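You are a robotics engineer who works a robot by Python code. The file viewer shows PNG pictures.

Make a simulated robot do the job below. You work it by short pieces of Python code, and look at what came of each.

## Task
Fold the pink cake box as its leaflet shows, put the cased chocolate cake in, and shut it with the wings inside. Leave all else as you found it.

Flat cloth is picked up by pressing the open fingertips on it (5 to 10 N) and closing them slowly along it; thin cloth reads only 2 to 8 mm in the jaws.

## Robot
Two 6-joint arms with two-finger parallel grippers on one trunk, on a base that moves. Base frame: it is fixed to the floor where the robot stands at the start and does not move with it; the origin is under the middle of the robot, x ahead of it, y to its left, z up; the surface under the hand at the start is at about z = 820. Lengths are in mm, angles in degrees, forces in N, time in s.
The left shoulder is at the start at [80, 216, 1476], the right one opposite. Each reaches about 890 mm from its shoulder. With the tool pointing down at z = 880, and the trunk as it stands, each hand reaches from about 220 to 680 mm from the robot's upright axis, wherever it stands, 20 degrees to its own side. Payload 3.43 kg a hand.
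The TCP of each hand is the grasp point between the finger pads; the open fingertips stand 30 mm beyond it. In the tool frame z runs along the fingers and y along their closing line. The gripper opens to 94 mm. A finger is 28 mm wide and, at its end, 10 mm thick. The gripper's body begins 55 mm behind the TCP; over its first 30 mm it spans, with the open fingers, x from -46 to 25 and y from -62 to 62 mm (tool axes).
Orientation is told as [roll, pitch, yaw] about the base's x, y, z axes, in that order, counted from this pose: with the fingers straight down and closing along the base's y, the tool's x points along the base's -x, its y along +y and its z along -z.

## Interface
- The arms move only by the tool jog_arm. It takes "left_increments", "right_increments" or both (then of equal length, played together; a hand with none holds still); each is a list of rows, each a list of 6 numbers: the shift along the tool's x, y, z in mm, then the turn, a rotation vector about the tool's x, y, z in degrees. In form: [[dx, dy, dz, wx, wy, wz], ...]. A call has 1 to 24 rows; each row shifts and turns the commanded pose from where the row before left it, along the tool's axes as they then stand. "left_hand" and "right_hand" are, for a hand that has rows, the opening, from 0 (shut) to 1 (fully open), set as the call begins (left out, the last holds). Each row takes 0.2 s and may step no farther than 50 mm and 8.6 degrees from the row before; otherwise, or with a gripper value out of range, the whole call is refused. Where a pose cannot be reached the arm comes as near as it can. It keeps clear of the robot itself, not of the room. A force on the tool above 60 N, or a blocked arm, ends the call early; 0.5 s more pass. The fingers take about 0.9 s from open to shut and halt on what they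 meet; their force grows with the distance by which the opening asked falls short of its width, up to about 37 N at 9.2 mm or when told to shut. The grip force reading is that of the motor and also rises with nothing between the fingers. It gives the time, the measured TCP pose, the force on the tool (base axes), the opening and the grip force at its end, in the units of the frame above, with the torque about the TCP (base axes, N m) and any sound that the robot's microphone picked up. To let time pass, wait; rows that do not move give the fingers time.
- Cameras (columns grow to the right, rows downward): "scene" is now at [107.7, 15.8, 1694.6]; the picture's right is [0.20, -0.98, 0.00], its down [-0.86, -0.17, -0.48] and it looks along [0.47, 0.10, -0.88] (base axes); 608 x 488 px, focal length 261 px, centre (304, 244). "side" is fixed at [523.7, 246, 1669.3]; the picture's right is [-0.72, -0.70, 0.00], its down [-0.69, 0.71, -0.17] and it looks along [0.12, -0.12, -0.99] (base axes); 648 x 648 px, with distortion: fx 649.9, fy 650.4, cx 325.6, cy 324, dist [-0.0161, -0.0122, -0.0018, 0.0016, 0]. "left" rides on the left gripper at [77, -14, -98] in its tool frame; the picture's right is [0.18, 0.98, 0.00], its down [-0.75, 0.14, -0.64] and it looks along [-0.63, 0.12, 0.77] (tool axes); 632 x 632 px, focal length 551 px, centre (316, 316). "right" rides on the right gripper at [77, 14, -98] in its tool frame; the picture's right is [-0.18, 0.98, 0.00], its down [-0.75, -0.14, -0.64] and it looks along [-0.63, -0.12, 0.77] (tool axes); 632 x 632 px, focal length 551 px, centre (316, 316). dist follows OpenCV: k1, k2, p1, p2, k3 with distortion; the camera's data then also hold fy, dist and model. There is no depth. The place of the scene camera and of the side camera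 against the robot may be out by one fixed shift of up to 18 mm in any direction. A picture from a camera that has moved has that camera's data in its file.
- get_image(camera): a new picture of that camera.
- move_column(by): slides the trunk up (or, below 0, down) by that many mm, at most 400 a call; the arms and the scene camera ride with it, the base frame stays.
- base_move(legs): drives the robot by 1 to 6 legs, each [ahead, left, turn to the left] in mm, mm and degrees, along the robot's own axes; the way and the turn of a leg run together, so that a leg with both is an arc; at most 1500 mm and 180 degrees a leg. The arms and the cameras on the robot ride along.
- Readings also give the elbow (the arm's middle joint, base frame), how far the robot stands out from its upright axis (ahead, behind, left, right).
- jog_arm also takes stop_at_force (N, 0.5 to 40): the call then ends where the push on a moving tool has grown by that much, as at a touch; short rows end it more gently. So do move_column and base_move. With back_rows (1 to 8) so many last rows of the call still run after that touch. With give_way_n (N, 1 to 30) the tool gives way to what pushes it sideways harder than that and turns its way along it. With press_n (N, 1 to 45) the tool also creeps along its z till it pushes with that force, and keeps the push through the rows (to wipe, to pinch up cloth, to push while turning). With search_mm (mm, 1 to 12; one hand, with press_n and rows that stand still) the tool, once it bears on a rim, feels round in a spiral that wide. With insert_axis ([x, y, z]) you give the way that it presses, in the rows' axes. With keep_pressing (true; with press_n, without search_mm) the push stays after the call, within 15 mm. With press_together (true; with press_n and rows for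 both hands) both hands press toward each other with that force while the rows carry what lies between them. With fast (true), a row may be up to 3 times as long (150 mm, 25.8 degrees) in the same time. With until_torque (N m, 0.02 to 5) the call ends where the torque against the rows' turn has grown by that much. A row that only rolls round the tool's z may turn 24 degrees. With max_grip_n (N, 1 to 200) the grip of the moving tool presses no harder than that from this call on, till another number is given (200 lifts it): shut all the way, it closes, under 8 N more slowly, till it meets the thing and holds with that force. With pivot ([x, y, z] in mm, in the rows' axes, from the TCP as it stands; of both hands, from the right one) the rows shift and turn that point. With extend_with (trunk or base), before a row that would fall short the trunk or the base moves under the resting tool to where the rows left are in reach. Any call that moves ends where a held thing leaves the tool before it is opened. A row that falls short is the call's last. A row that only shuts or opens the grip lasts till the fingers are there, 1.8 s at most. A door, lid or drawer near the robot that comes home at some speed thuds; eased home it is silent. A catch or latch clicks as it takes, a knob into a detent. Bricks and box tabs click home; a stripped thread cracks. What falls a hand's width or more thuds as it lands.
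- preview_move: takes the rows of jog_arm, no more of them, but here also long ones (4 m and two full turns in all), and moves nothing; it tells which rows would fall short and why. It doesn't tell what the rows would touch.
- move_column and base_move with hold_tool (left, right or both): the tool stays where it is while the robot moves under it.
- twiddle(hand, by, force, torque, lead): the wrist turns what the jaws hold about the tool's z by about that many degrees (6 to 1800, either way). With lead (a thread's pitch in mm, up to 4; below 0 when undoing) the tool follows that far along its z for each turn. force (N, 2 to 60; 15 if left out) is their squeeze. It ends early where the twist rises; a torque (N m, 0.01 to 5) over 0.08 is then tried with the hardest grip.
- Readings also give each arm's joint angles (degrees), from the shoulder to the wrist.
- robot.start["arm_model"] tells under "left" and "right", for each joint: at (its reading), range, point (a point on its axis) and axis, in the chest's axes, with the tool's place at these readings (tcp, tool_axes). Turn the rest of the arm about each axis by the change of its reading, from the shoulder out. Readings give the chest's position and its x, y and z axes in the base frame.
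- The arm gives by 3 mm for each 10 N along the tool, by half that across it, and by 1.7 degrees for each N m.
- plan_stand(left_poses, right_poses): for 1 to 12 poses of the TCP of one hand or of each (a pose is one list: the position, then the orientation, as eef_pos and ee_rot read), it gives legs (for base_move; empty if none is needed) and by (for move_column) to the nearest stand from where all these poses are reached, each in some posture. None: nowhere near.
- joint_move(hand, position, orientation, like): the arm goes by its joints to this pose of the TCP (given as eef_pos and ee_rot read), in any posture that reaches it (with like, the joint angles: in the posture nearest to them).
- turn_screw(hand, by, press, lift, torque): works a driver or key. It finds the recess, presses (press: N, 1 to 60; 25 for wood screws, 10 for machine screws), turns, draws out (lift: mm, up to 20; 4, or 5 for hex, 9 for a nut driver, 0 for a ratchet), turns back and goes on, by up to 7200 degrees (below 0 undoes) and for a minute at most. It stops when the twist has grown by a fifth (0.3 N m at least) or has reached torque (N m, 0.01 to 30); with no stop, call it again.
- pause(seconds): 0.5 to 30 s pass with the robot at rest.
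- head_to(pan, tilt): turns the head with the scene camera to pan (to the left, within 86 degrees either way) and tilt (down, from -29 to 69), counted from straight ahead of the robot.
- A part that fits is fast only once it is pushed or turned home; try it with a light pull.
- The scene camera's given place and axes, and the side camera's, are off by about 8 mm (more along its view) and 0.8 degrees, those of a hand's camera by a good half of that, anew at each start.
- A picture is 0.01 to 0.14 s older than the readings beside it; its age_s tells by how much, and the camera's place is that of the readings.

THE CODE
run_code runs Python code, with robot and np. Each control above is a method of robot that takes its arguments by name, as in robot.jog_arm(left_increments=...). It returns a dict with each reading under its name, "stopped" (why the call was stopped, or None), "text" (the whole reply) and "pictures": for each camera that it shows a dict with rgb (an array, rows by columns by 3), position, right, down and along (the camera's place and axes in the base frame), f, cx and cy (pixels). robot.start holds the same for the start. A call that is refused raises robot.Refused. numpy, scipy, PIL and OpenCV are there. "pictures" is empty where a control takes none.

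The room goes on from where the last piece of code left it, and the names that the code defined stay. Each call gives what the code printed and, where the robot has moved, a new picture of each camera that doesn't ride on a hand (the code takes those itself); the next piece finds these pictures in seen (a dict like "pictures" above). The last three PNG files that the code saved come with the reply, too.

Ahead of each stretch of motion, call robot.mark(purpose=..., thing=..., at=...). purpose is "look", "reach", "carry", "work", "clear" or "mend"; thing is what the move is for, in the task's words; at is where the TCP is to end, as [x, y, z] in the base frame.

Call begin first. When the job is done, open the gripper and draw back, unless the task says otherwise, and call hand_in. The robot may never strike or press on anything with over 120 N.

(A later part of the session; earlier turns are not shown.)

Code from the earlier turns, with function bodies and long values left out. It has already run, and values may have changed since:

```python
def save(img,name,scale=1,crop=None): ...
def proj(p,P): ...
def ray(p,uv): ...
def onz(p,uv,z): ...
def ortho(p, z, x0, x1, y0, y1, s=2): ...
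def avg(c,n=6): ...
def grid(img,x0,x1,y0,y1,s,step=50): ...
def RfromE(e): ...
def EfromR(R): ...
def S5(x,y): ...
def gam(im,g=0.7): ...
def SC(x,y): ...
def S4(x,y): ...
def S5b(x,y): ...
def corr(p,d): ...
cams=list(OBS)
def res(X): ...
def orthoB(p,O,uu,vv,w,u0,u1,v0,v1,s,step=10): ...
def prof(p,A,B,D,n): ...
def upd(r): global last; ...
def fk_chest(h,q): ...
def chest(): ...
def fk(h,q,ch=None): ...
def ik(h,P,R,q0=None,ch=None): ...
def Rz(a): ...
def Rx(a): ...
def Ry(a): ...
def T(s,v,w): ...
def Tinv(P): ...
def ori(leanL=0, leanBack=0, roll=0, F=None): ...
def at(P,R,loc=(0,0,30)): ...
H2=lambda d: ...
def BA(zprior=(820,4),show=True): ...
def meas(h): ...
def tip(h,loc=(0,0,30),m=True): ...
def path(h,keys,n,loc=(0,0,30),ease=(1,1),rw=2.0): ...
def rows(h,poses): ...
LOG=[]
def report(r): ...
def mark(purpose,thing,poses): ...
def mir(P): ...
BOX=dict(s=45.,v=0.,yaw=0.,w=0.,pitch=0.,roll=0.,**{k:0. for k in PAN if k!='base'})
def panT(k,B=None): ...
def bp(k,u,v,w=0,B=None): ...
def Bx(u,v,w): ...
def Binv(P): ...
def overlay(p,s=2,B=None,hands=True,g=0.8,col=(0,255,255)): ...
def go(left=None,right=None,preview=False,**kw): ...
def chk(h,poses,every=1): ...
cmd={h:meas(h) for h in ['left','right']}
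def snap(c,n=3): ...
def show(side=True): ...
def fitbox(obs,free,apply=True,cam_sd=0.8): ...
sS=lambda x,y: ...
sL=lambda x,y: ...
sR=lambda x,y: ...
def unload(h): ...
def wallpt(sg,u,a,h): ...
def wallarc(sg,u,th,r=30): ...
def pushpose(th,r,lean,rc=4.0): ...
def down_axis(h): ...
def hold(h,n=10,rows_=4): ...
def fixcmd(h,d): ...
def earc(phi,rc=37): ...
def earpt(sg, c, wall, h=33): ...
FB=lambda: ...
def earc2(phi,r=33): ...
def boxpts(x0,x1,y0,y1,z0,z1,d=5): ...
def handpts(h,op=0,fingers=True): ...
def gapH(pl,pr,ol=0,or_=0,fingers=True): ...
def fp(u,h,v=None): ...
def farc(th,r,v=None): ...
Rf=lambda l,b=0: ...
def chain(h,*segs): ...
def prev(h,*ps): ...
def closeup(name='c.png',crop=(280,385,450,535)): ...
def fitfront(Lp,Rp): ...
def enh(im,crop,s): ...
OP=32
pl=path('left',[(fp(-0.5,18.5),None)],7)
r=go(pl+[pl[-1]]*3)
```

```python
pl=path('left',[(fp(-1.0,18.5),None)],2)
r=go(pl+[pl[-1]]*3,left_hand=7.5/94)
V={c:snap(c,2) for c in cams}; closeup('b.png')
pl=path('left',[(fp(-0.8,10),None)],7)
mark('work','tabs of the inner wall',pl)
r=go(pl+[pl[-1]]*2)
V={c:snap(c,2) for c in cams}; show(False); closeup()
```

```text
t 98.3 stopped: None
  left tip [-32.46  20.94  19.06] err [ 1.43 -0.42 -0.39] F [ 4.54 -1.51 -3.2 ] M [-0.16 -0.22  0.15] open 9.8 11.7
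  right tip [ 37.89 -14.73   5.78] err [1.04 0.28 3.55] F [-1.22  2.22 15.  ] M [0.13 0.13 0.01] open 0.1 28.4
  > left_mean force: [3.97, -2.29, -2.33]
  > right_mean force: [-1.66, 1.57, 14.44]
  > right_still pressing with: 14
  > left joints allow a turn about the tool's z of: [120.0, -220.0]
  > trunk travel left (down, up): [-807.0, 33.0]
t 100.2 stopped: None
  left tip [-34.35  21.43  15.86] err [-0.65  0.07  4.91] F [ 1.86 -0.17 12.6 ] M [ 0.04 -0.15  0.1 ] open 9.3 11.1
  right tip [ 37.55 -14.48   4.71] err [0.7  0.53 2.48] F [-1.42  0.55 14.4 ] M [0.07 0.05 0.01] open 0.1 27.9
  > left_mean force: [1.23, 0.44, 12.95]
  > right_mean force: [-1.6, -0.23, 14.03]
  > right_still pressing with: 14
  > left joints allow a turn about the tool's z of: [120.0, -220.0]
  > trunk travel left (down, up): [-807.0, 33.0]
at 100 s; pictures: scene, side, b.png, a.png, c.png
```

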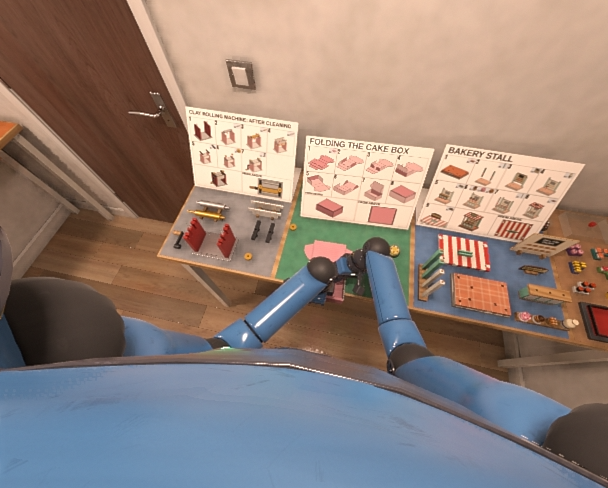

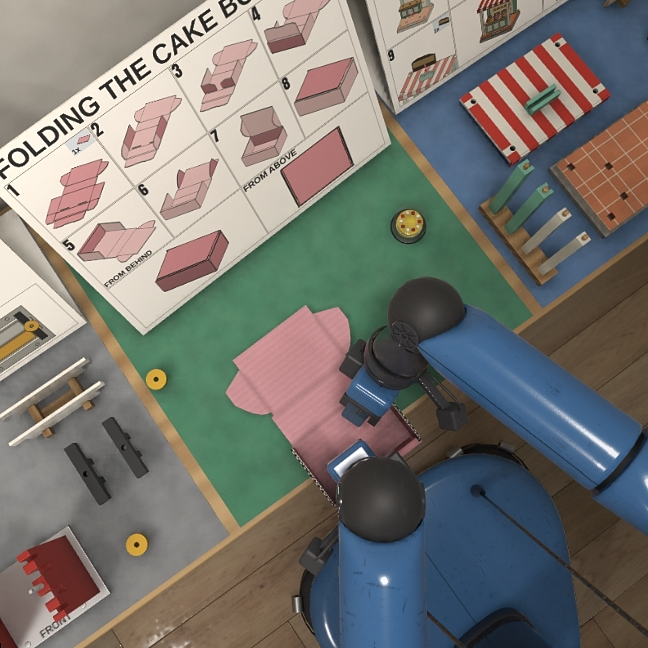

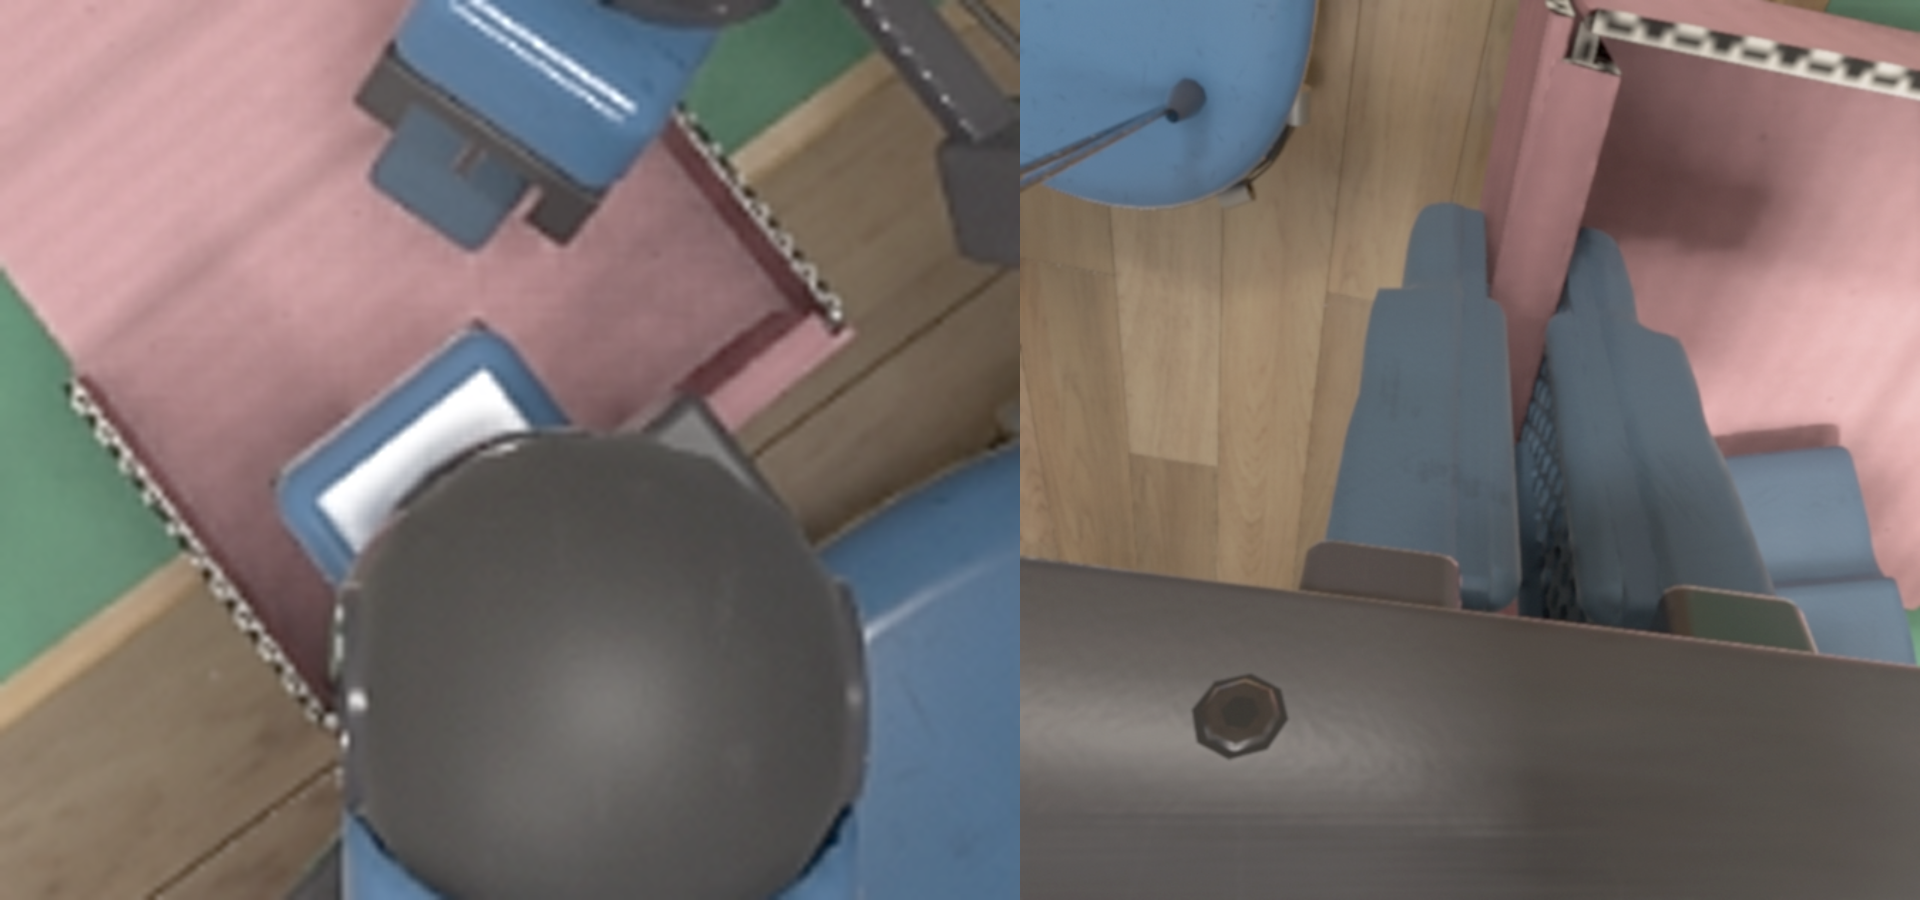

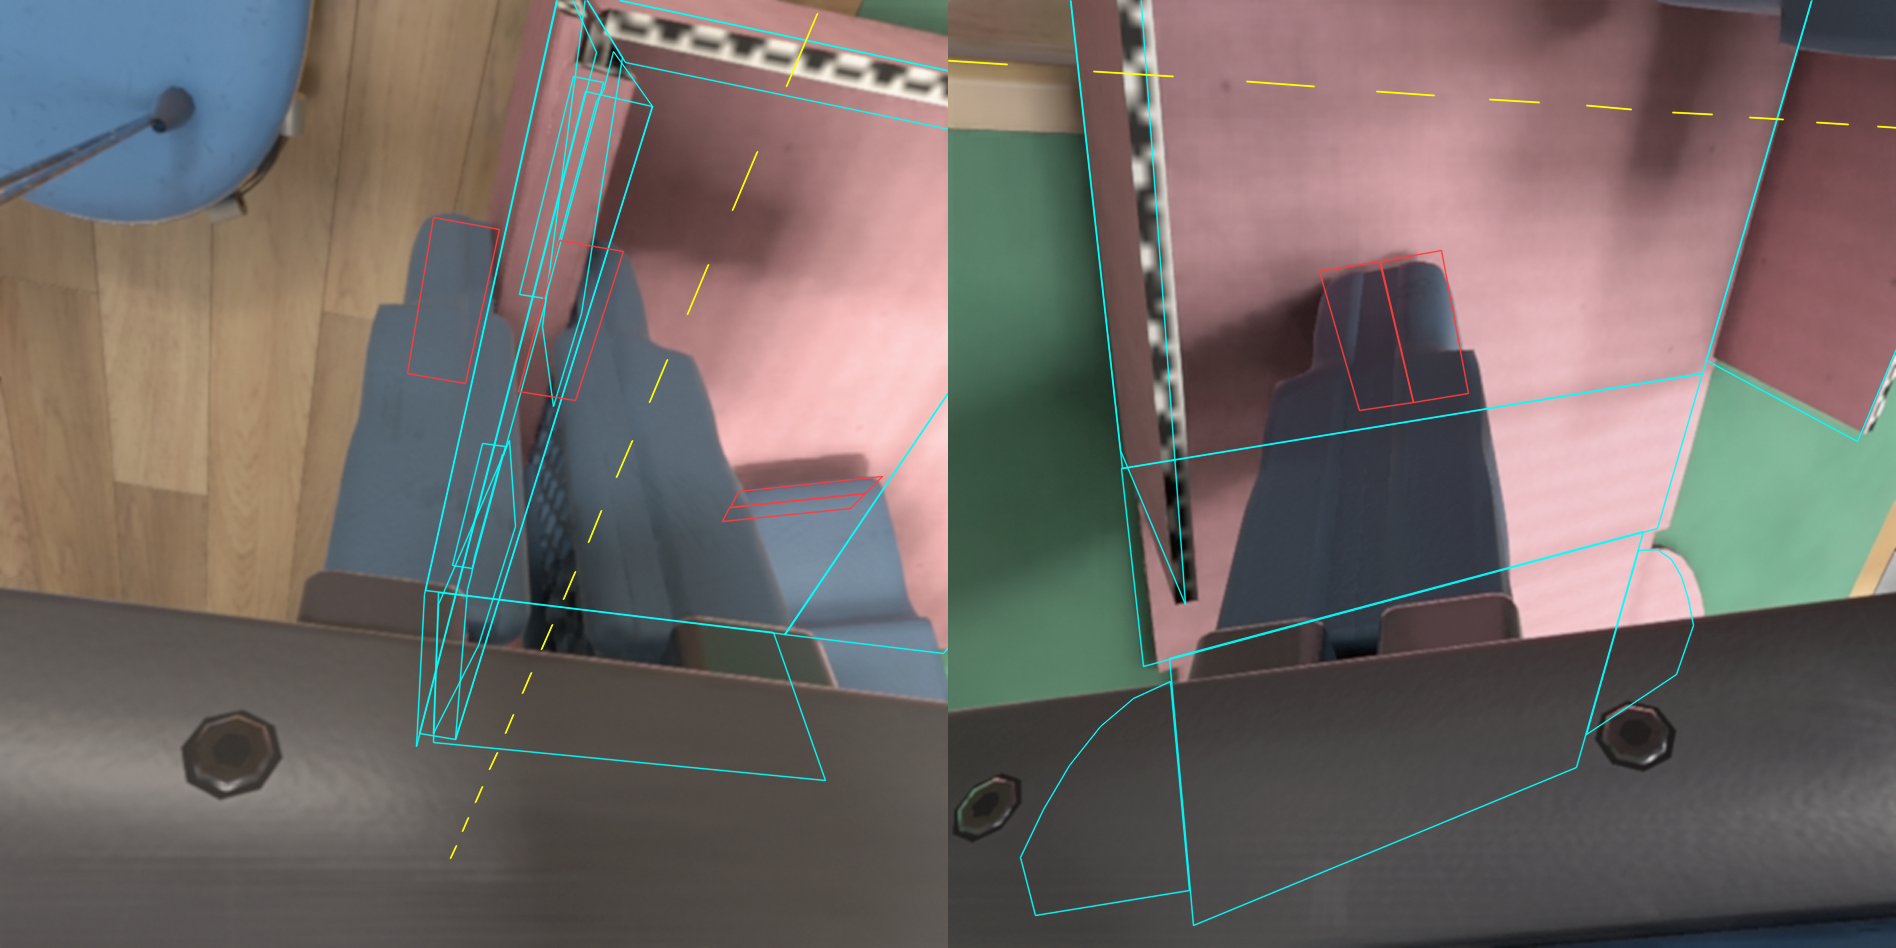

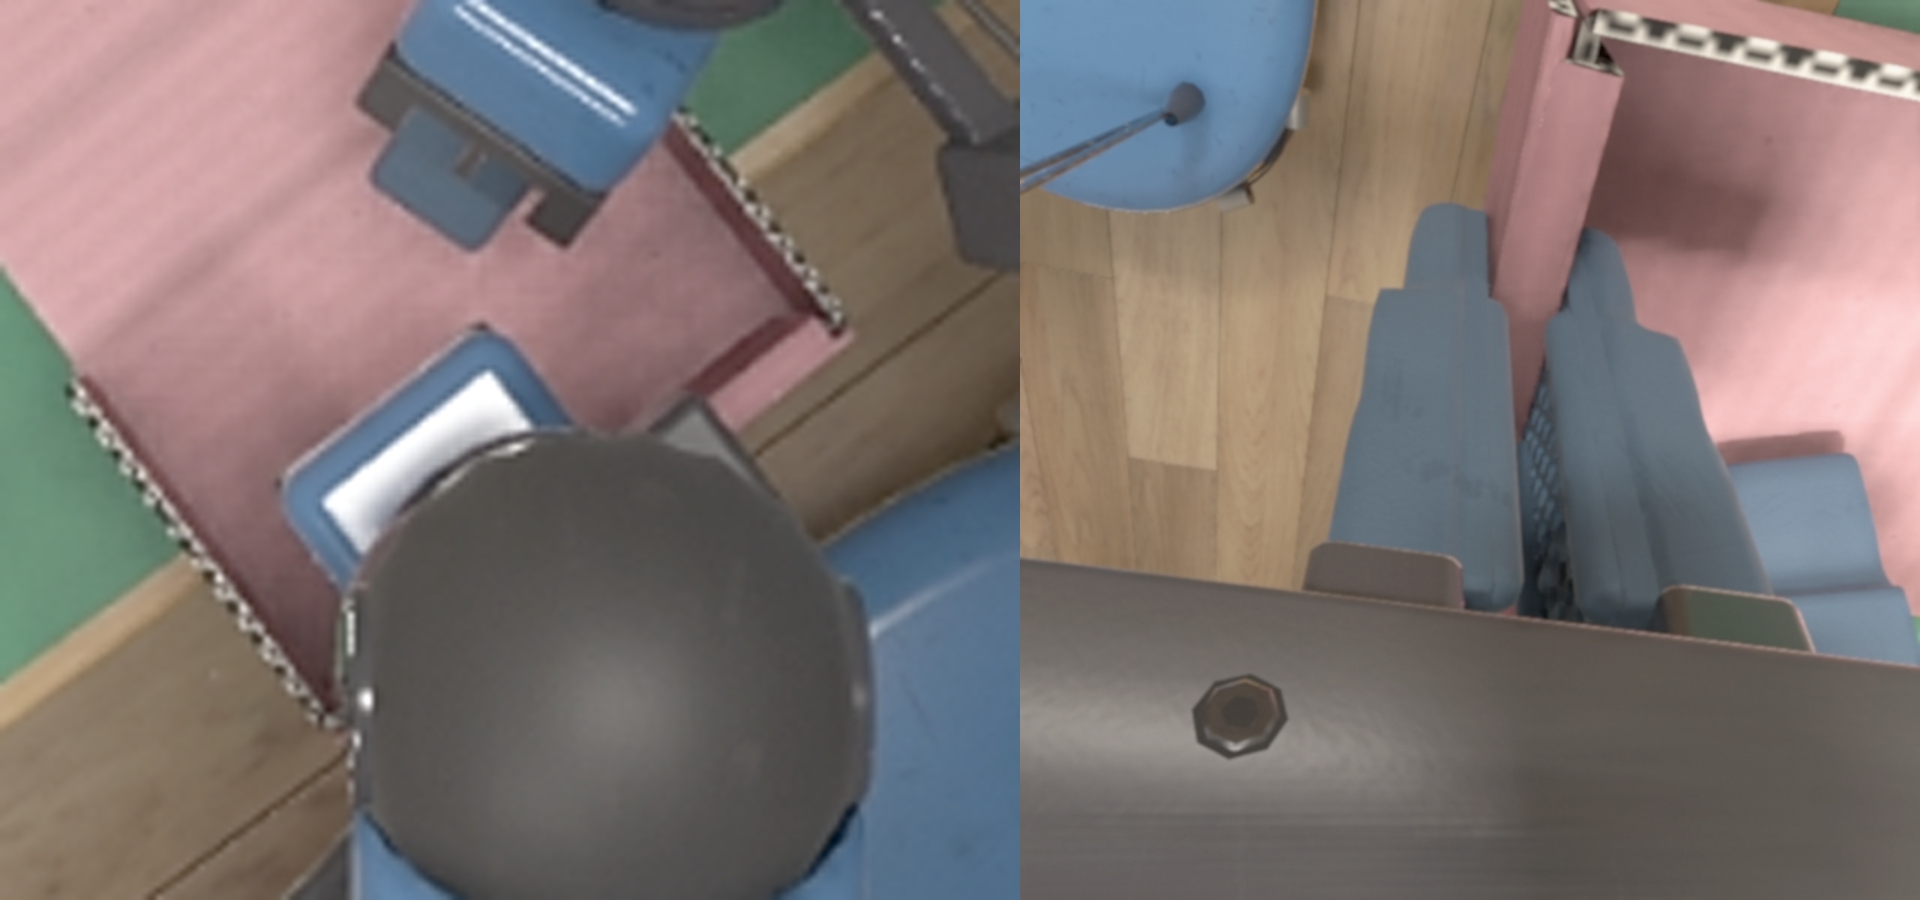

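```python
print([l for _,r_ in LOG for l in r_['text'].split('\n') if 'click' in l or 'sound' in l or 'heard' in l])
BOX.update(s=-32.6,v=1.9,yaw=1.6,front=91,strip=78,inner=100,sideL=87,sideR=88,earL=90,earR=90)
Rp=ori(-30,F=FB())
pl=path('left',[(fp(-0.8,15.5),None)],3); pl=pl+[pl[-1]]*4
pr=[cmd['right']]*2+path('right',[(Bx(68,-24,28),None),(Bx(58,-46,58),Rp)],5)
print([gapH(a,b,9) for a,b in zip(pl,pr)])
mark('clear','box base',pr)
r=go(pl,pr,left_hand=4.4/94)
BOX['s']+=42
pl=path('left',[(fp(-0.8,15.5),Rf(0,-1.5))],7)
pr=path('right',[(Bx(2,-44,53),Rp)],7)
print([gapH(a,b,9) for a,b in zip(pl,pr)],gapH(pl[-1],at(Bx(2,-44,45),Rp),9))
mark('carry','pink cake box',pl)
r=go(pl,pr)
V={c:snap(c,2) for c in cams}; show(); closeup(crop=(260,355,430,505))
```

```text
[]
[26.4, 27.1, 25.9, 26.3, 25.6, 27.3, 30.3]
t 102.8 stopped: None
  left tip [-34.71  22.48  17.51] err [-0.75  0.61  1.06] F [-0.18 -0.13 -0.1 ] M [-0.    0.02 -0.02] open 8.6 19.0
  right tip [ 27.37 -42.65  57.29] err [ 0.71 -0.18 -0.71] F [-0.48  0.42 -0.9 ] M [0. 0. 0.] open 0.1 28.3
  > left joints allow a turn about the tool's z of: [120.0, -220.0]
  > right joints allow a turn about the tool's z of: [160.0, -180.0]
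  > trunk travel left (down, up): [-807.0, 33.0]
[28.8, 27.6, 26.8, 26.7, 26.3, 26.0, 25.9] 25.9
t 104.5 stopped: None
  left tip [ 7.21 21.7  17.6 ] err [-0.83 -0.17  1.15] F [-0.08 -0.12  0.7 ] M [-0.03 -0.04 -0.03] open 8.6 19.2
  right tip [ 12.6  -40.52  50.89] err [-0.03  1.51 -2.11] F [ 0.29 -0.46 -1.1 ] M [ 0.   -0.02  0.04] open 0.1 29.2
  > left joints allow a turn about the tool's z of: [110.0, -230.0]
  > right joints allow a turn about the tool's z of: [160.0, -180.0]
  > trunk travel left (down, up): [-807.0, 33.0]
at 104 s; pictures: scene, side, a.png, b.png, c.png
```

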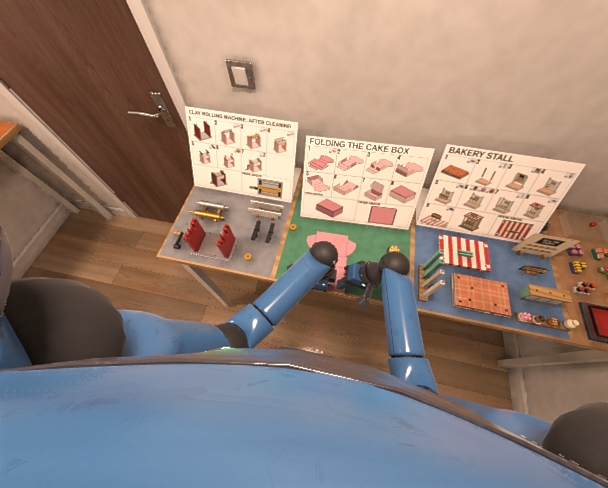

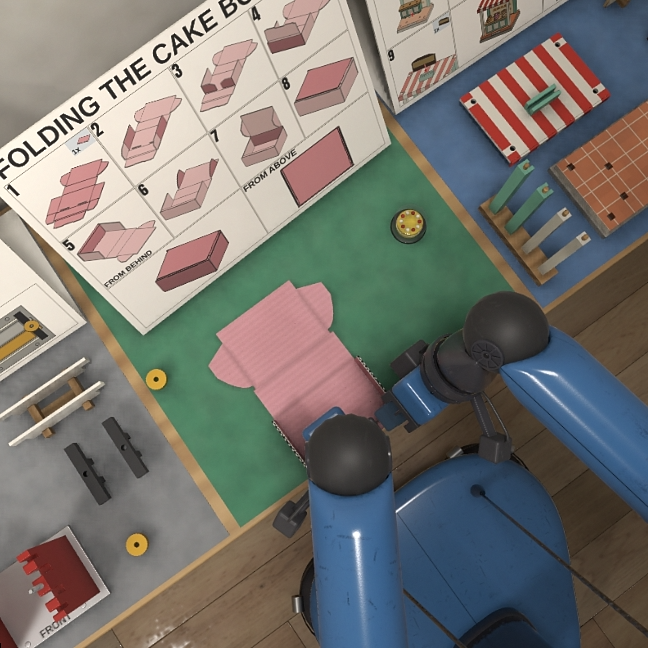

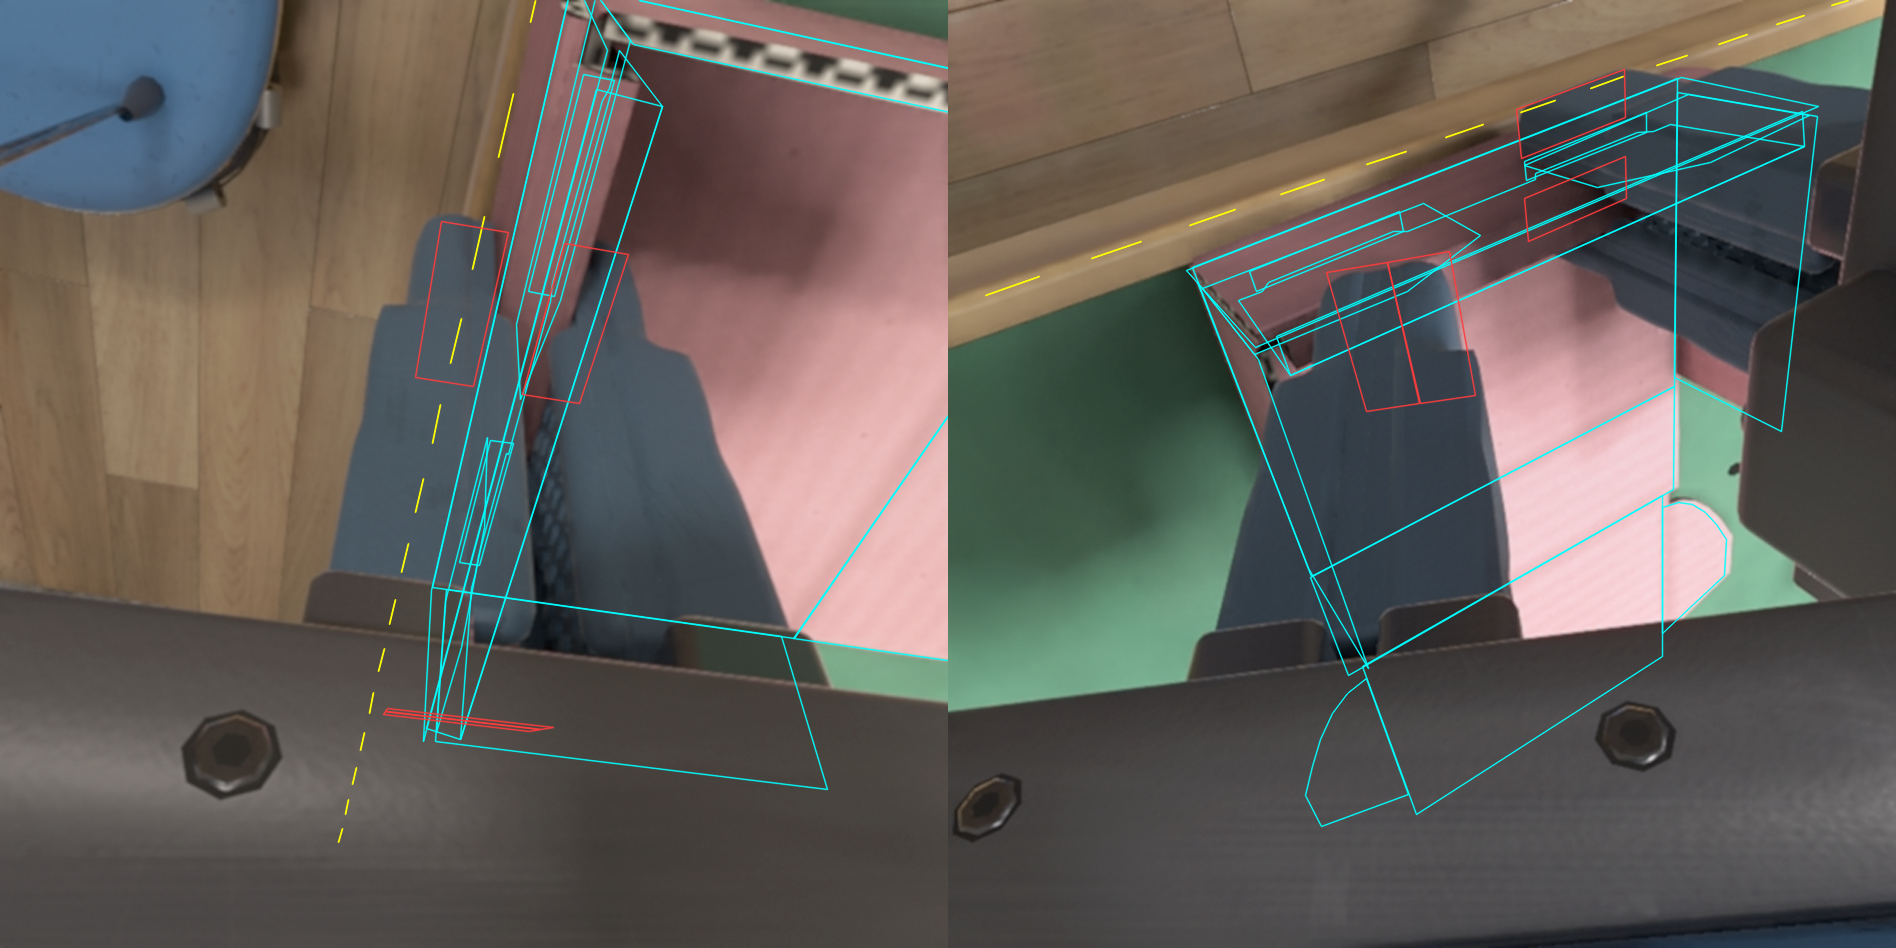

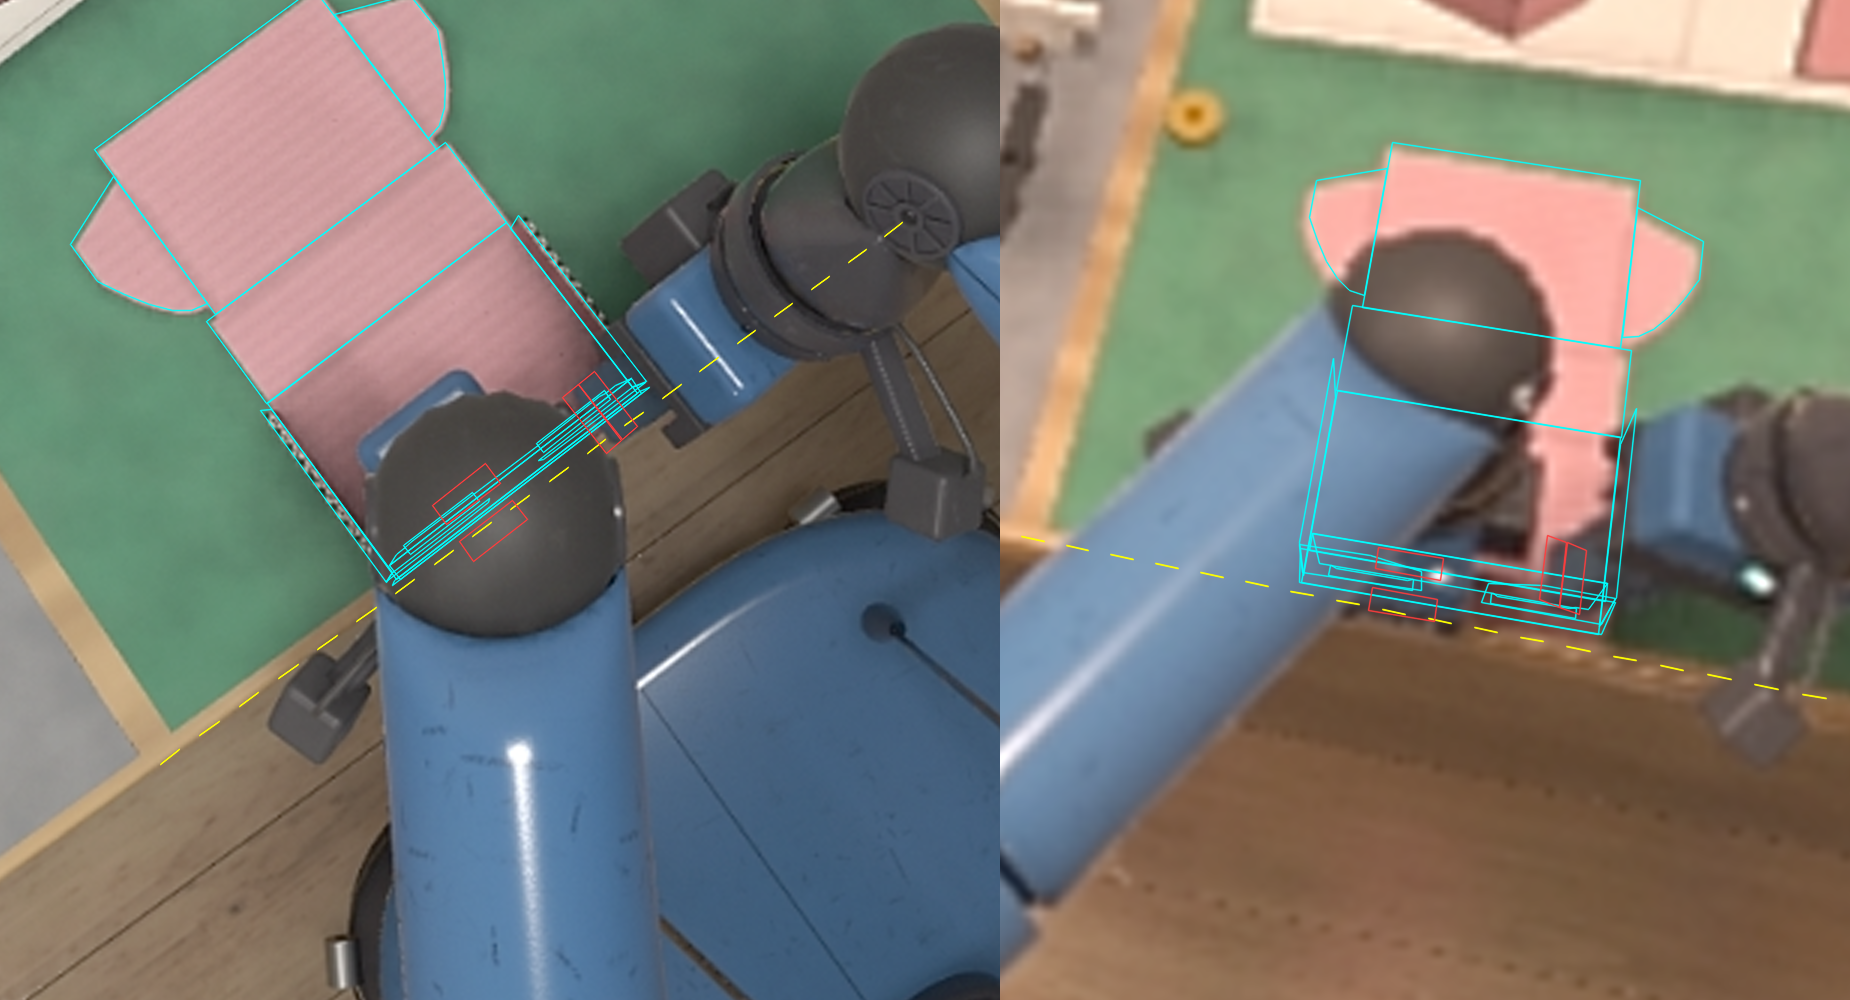

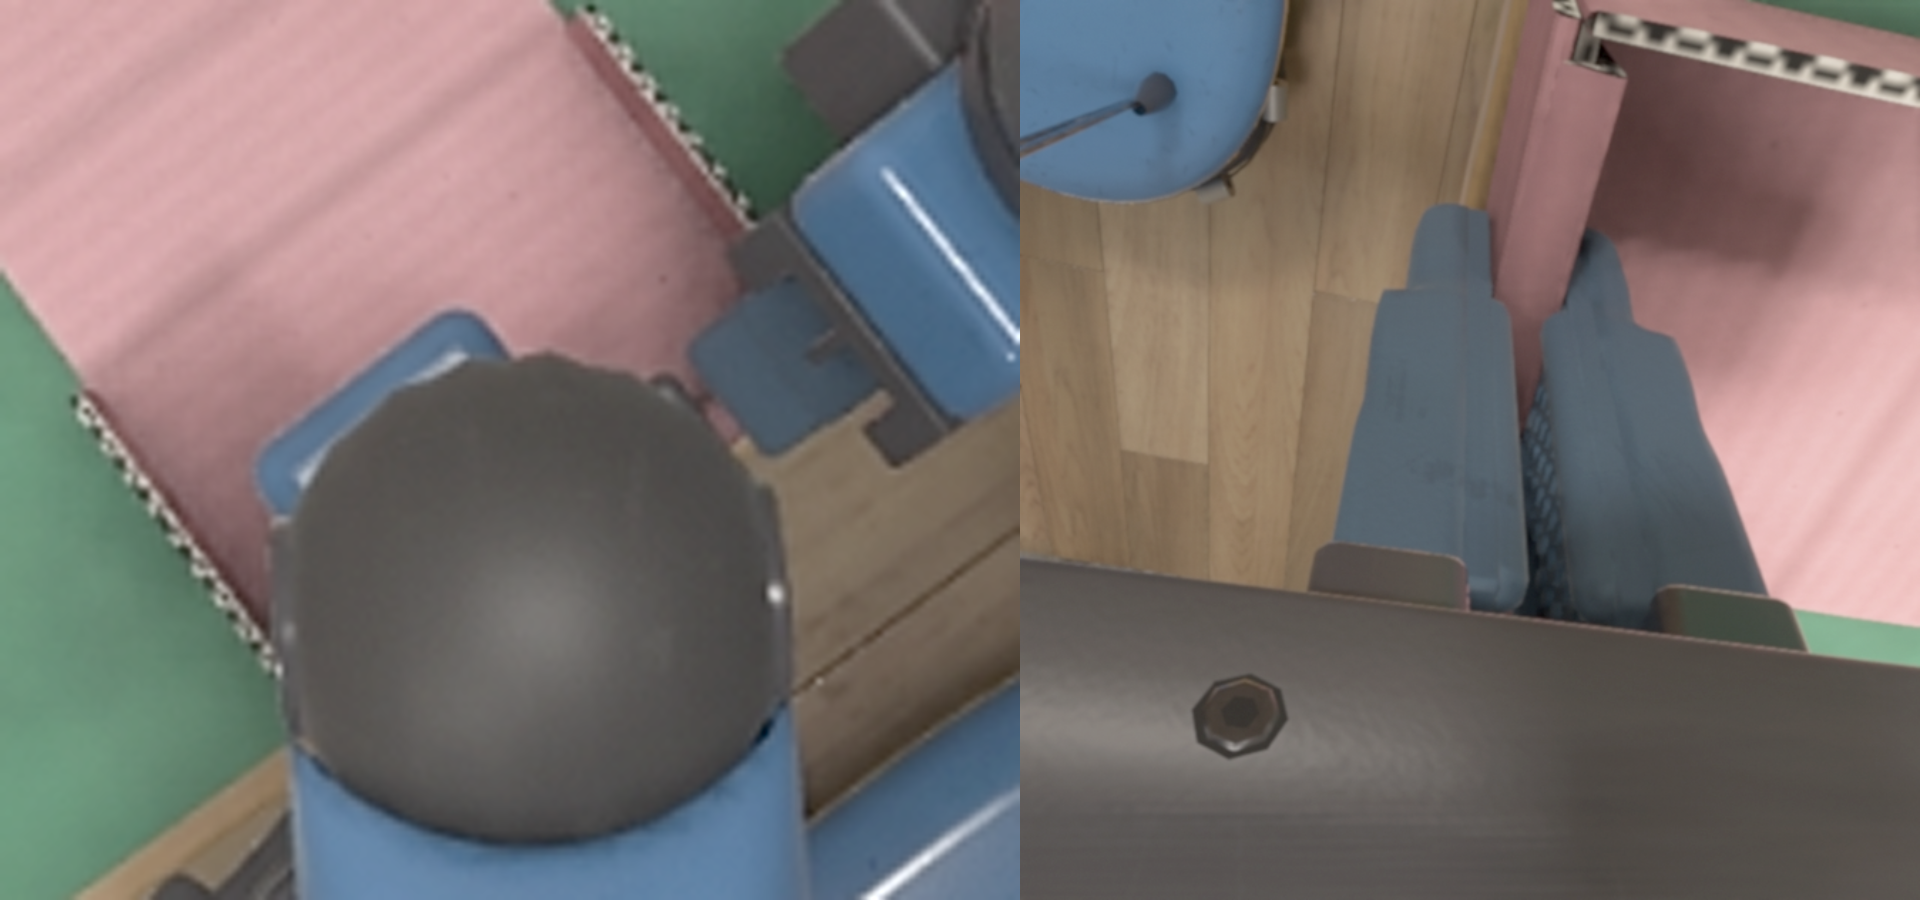

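```python
fixcmd('right',(0.3,0.7,-1.2))
robot.mark(purpose='work',thing='tabs of the inner wall',at=[float(x) for x in at(Bx(2,-44,45),Rp)[0]])
r=hold('right',20,8)
V={c:snap(c,2) for c in cams}; closeup('b.png',crop=(260,355,430,505))
print(r['text'][-400:])
```

```text
t 106.4 stopped: None
  left tip [ 7.01 22.12 16.52] err [-1.03  0.25  0.07] F [ 1.66 -0.2  -1.8 ] M [ 0.07 -0.08  0.11] open 8.6 19.9
  right tip [ 12.36 -41.18  45.13] err [0. 0. 0.] F [-2.34  0.59 20.8 ] M [0.18 0.08 0.02] open 0.1 28.5
  > left_mean force: [2.25, -0.56, -0.96]
  > right_mean force: [-3.13, 0.2, 16.22]
  > right_still pressing with: 20
  > right joints allow a turn about the tool's z of: [160.0, -170.0]
  > trunk travel left (down, up): [-807.0, 33.0]
2, -85.5, 5.9]
right_elbow: [152.9, 65.9, 1115.4]
right joints allow a turn about the tool's z of: [160.0, -170.0]
trunk travel left (down, up): [-807.0, 33.0]
robot x, y, heading: [99.3, 292.6, -10.5]
stands out: [454.0, 378.0, 379.0, 362.0]
chest position: [96.8, 296.6, 1475.0]
chest axes: [[0.9836, -0.1803, 0.0013], [0.1803, 0.9836, -0.0001], [-0.0013, 0.0003, 1.0]]
head pan, tilt: [11.5, 61.3]
at 107 s; pictures: scene, side, b.png
```

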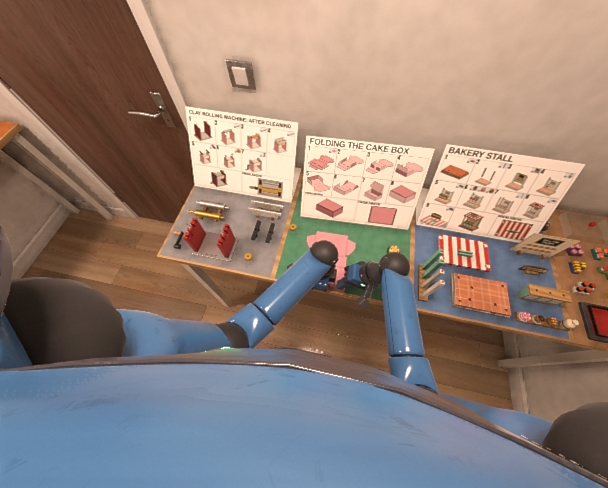

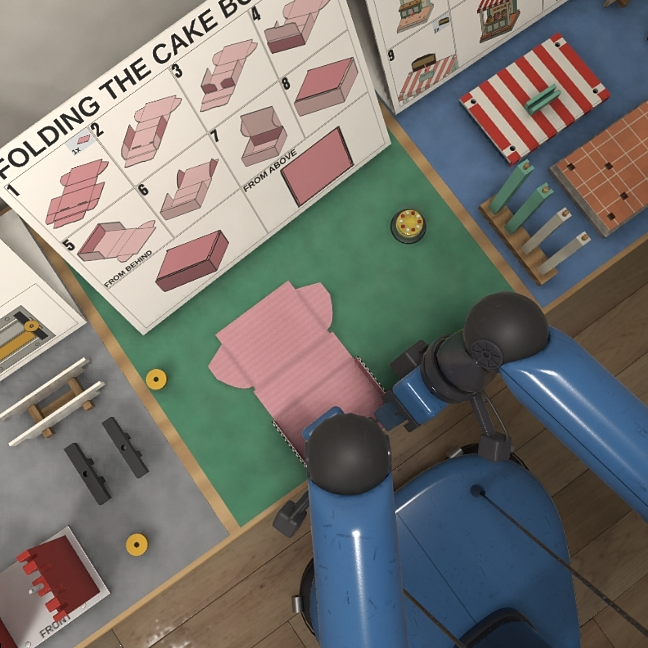

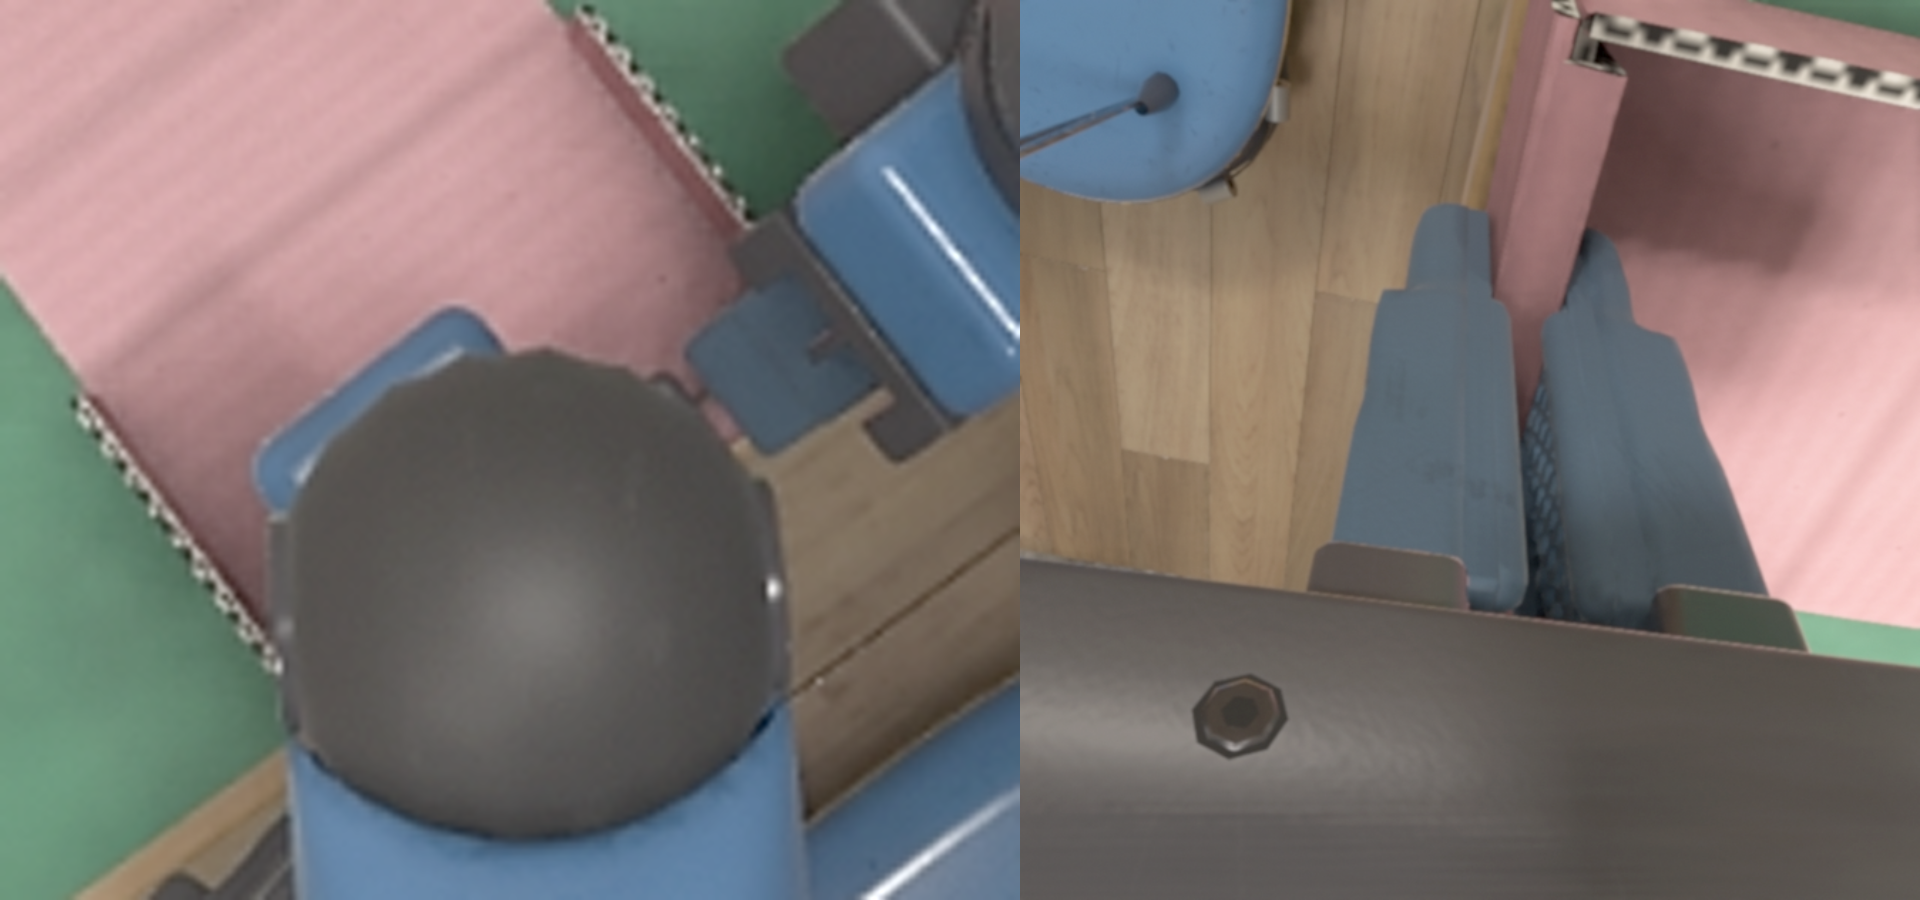

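```python
keys=set()
for _,r_ in LOG: keys|=set(r_.keys())
print(keys)
print(LOG[-1][1]['text'])
V={c:snap(c,5) for c in cams}
save(np.hstack([enh(V['left']['rgb'],(340,0,460,100),9),enh(V['right']['rgb'],(150,165,250,265),9)]),'a.png')
```

```text
{"left joints allow a turn about the tool's z of", 'left_joint angles', 'left_elbow', 'right_joint angles', 'chest position', 'stopped in row 6 (left hand)', 'right_grip_force', 'right_ee_rot', 'robot x, y, heading', 'left hand out of reach, approached as far as the arm can', 'stands out', 'left_still pressing with', 'left_force', 'left_eef_pos', 'head pan, tilt', 'clock', 'right_torque', 'left_ee_rot', 'right_elbow', 'left_mean force', "right joints allow a turn about the tool's z of", 'trunk travel left (down, up)', 'stopped in row 8 (right hand)', 'left_grip_force', 'right_still pressing with', 'right_eef_pos', 'right_mean force', 'right_force', 'right_opening', 'text', 'chest axes', 'left_opening', 'left_torque', 'stopped'}
clock: 106.4
left_eef_pos: [491.7, 243.9, 867.4]
left_ee_rot: [-1.3, -0.1, -98.6]
left_force: [1.6, -0.5, -1.8]
left_mean force: [2.25, -0.56, -0.96]
left_torque: [0.05, -0.09, 0.11]
left_opening: 8.6
left_grip_force: 19.9
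left_joint angles: [-31.0, 3.5, 0.0, 85.2, 0.9, -89.9, -57.2]
left_elbow: [259.1, 454.3, 1115.6]
right_eef_pos: [482.2, 166.3, 891.8]
right_ee_rot: [30.3, 0.1, -8.3]
right_force: [-2.2, 1.0, 20.8]
right_mean force: [-3.13, 0.2, 16.22]
right_still pressing with: 20
right_torque: [0.19, 0.05, 0.02]
right_opening: 0.1
right_grip_force: 28.5
right_joint angles: [-9.5, -3.5, 0.0, 92.4, 30.2, -85.5, 5.9]
right_elbow: [152.9, 65.9, 1115.4]
right joints allow a turn about the tool's z of: [160.0, -170.0]
trunk travel left (down, up): [-807.0, 33.0]
robot x, y, heading: [99.3, 292.6, -10.5]
stands out: [454.0, 378.0, 379.0, 362.0]
chest position: [96.8, 296.6, 1475.0]
chest axes: [[0.9836, -0.1803, 0.0013], [0.1803, 0.9836, -0.0001], [-0.0013, 0.0003, 1.0]]
head pan, tilt: [11.5, 61.3]
at 107 s; pictures: a.png
```

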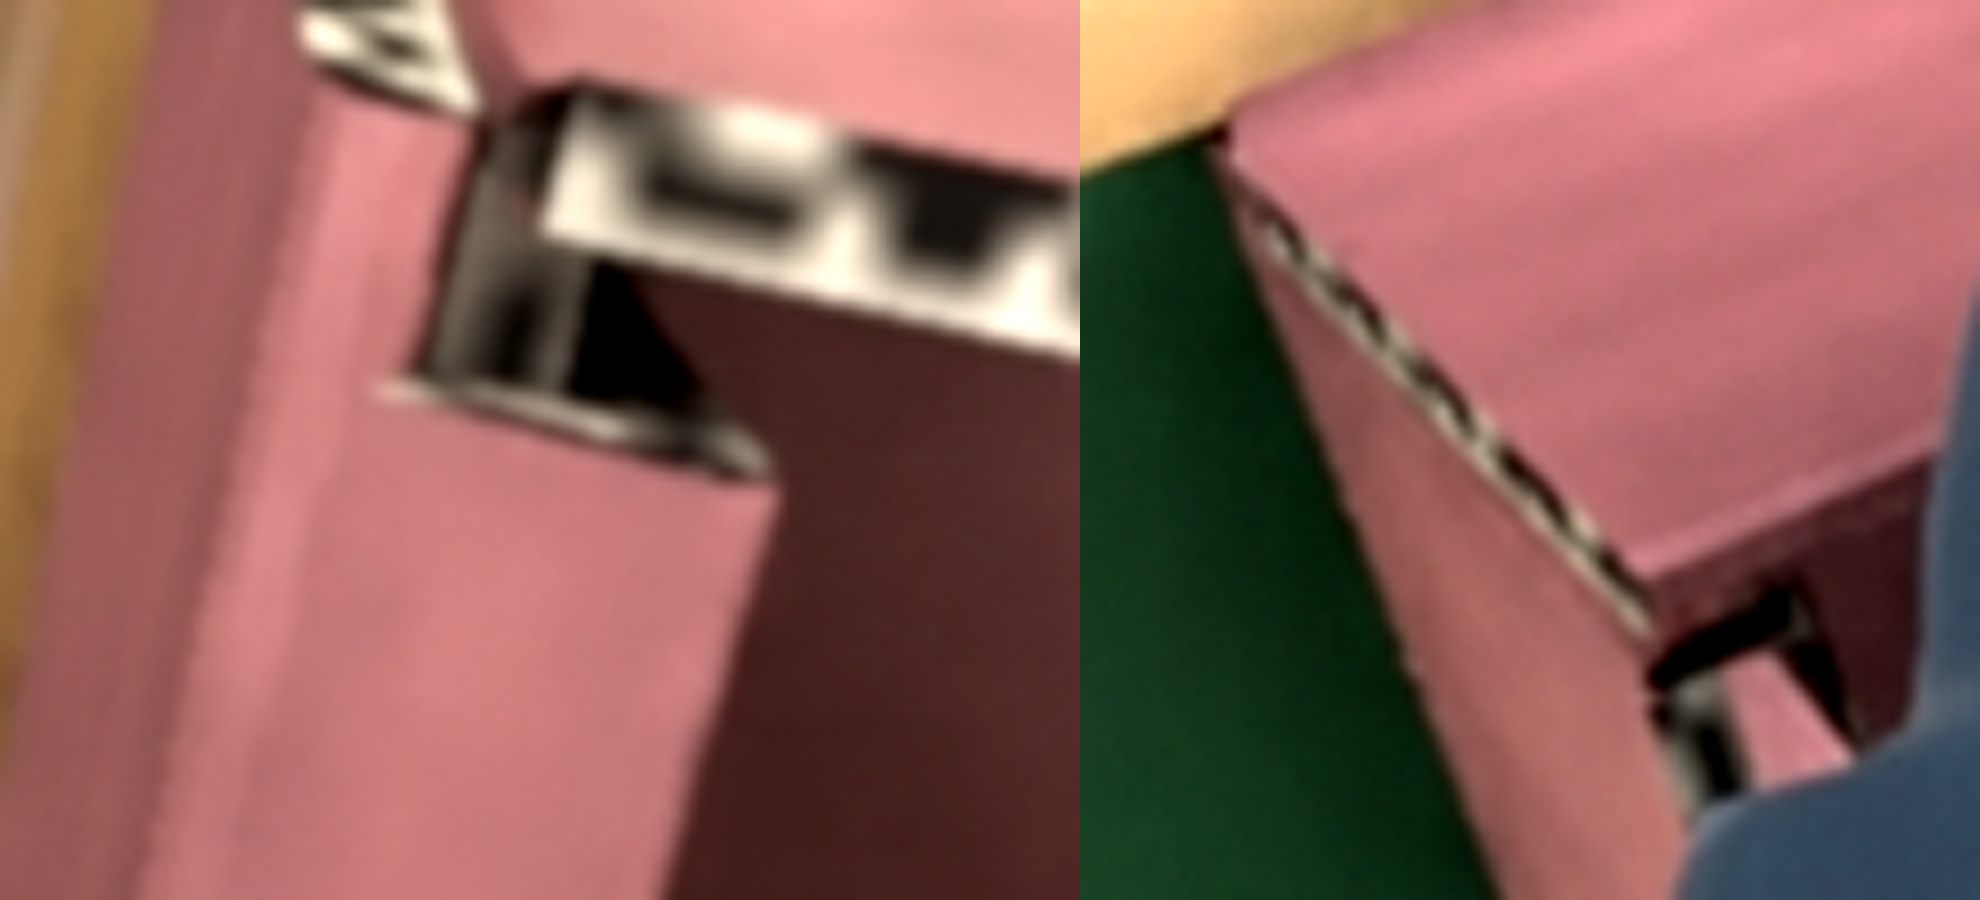

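```python
V0=dict(V)
robot.mark(purpose='work',thing='tabs of the inner wall',at=[float(x) for x in cmd['left'][0]])
r=go([cmd['left']]*5,left_hand=8.3/94)
V={c:snap(c,3) for c in cams}
save(np.hstack([enh(V0['left']['rgb'],(340,0,460,100),8),enh(V['left']['rgb'],(340,0,460,100),8)]),'a.png')
```

```text
t 108.7 stopped: None
  left tip [ 6.59 21.97 16.54] err [-1.45  0.1   0.09] F [ 0.22 -1.18 -1.1 ] M [ 0.03 -0.13  0.2 ] open 9.2 31.7
  right tip [ 12.88 -41.1   44.97] err [-0.05  0.22  5.33] F [-1.97  1.88 19.4 ] M [0.17 0.09 0.  ] open 0.1 29.1
  > left_mean force: [2.07, -1.12, -0.94]
  > right_mean force: [-1.77, 0.67, 19.37]
  > right_still pressing with: 20
  > left joints allow a turn about the tool's z of: [110.0, -230.0]
  > trunk travel left (down, up): [-807.0, 33.0]
  > heard: click, click
at 109 s; pictures: scene, side, a.png
```

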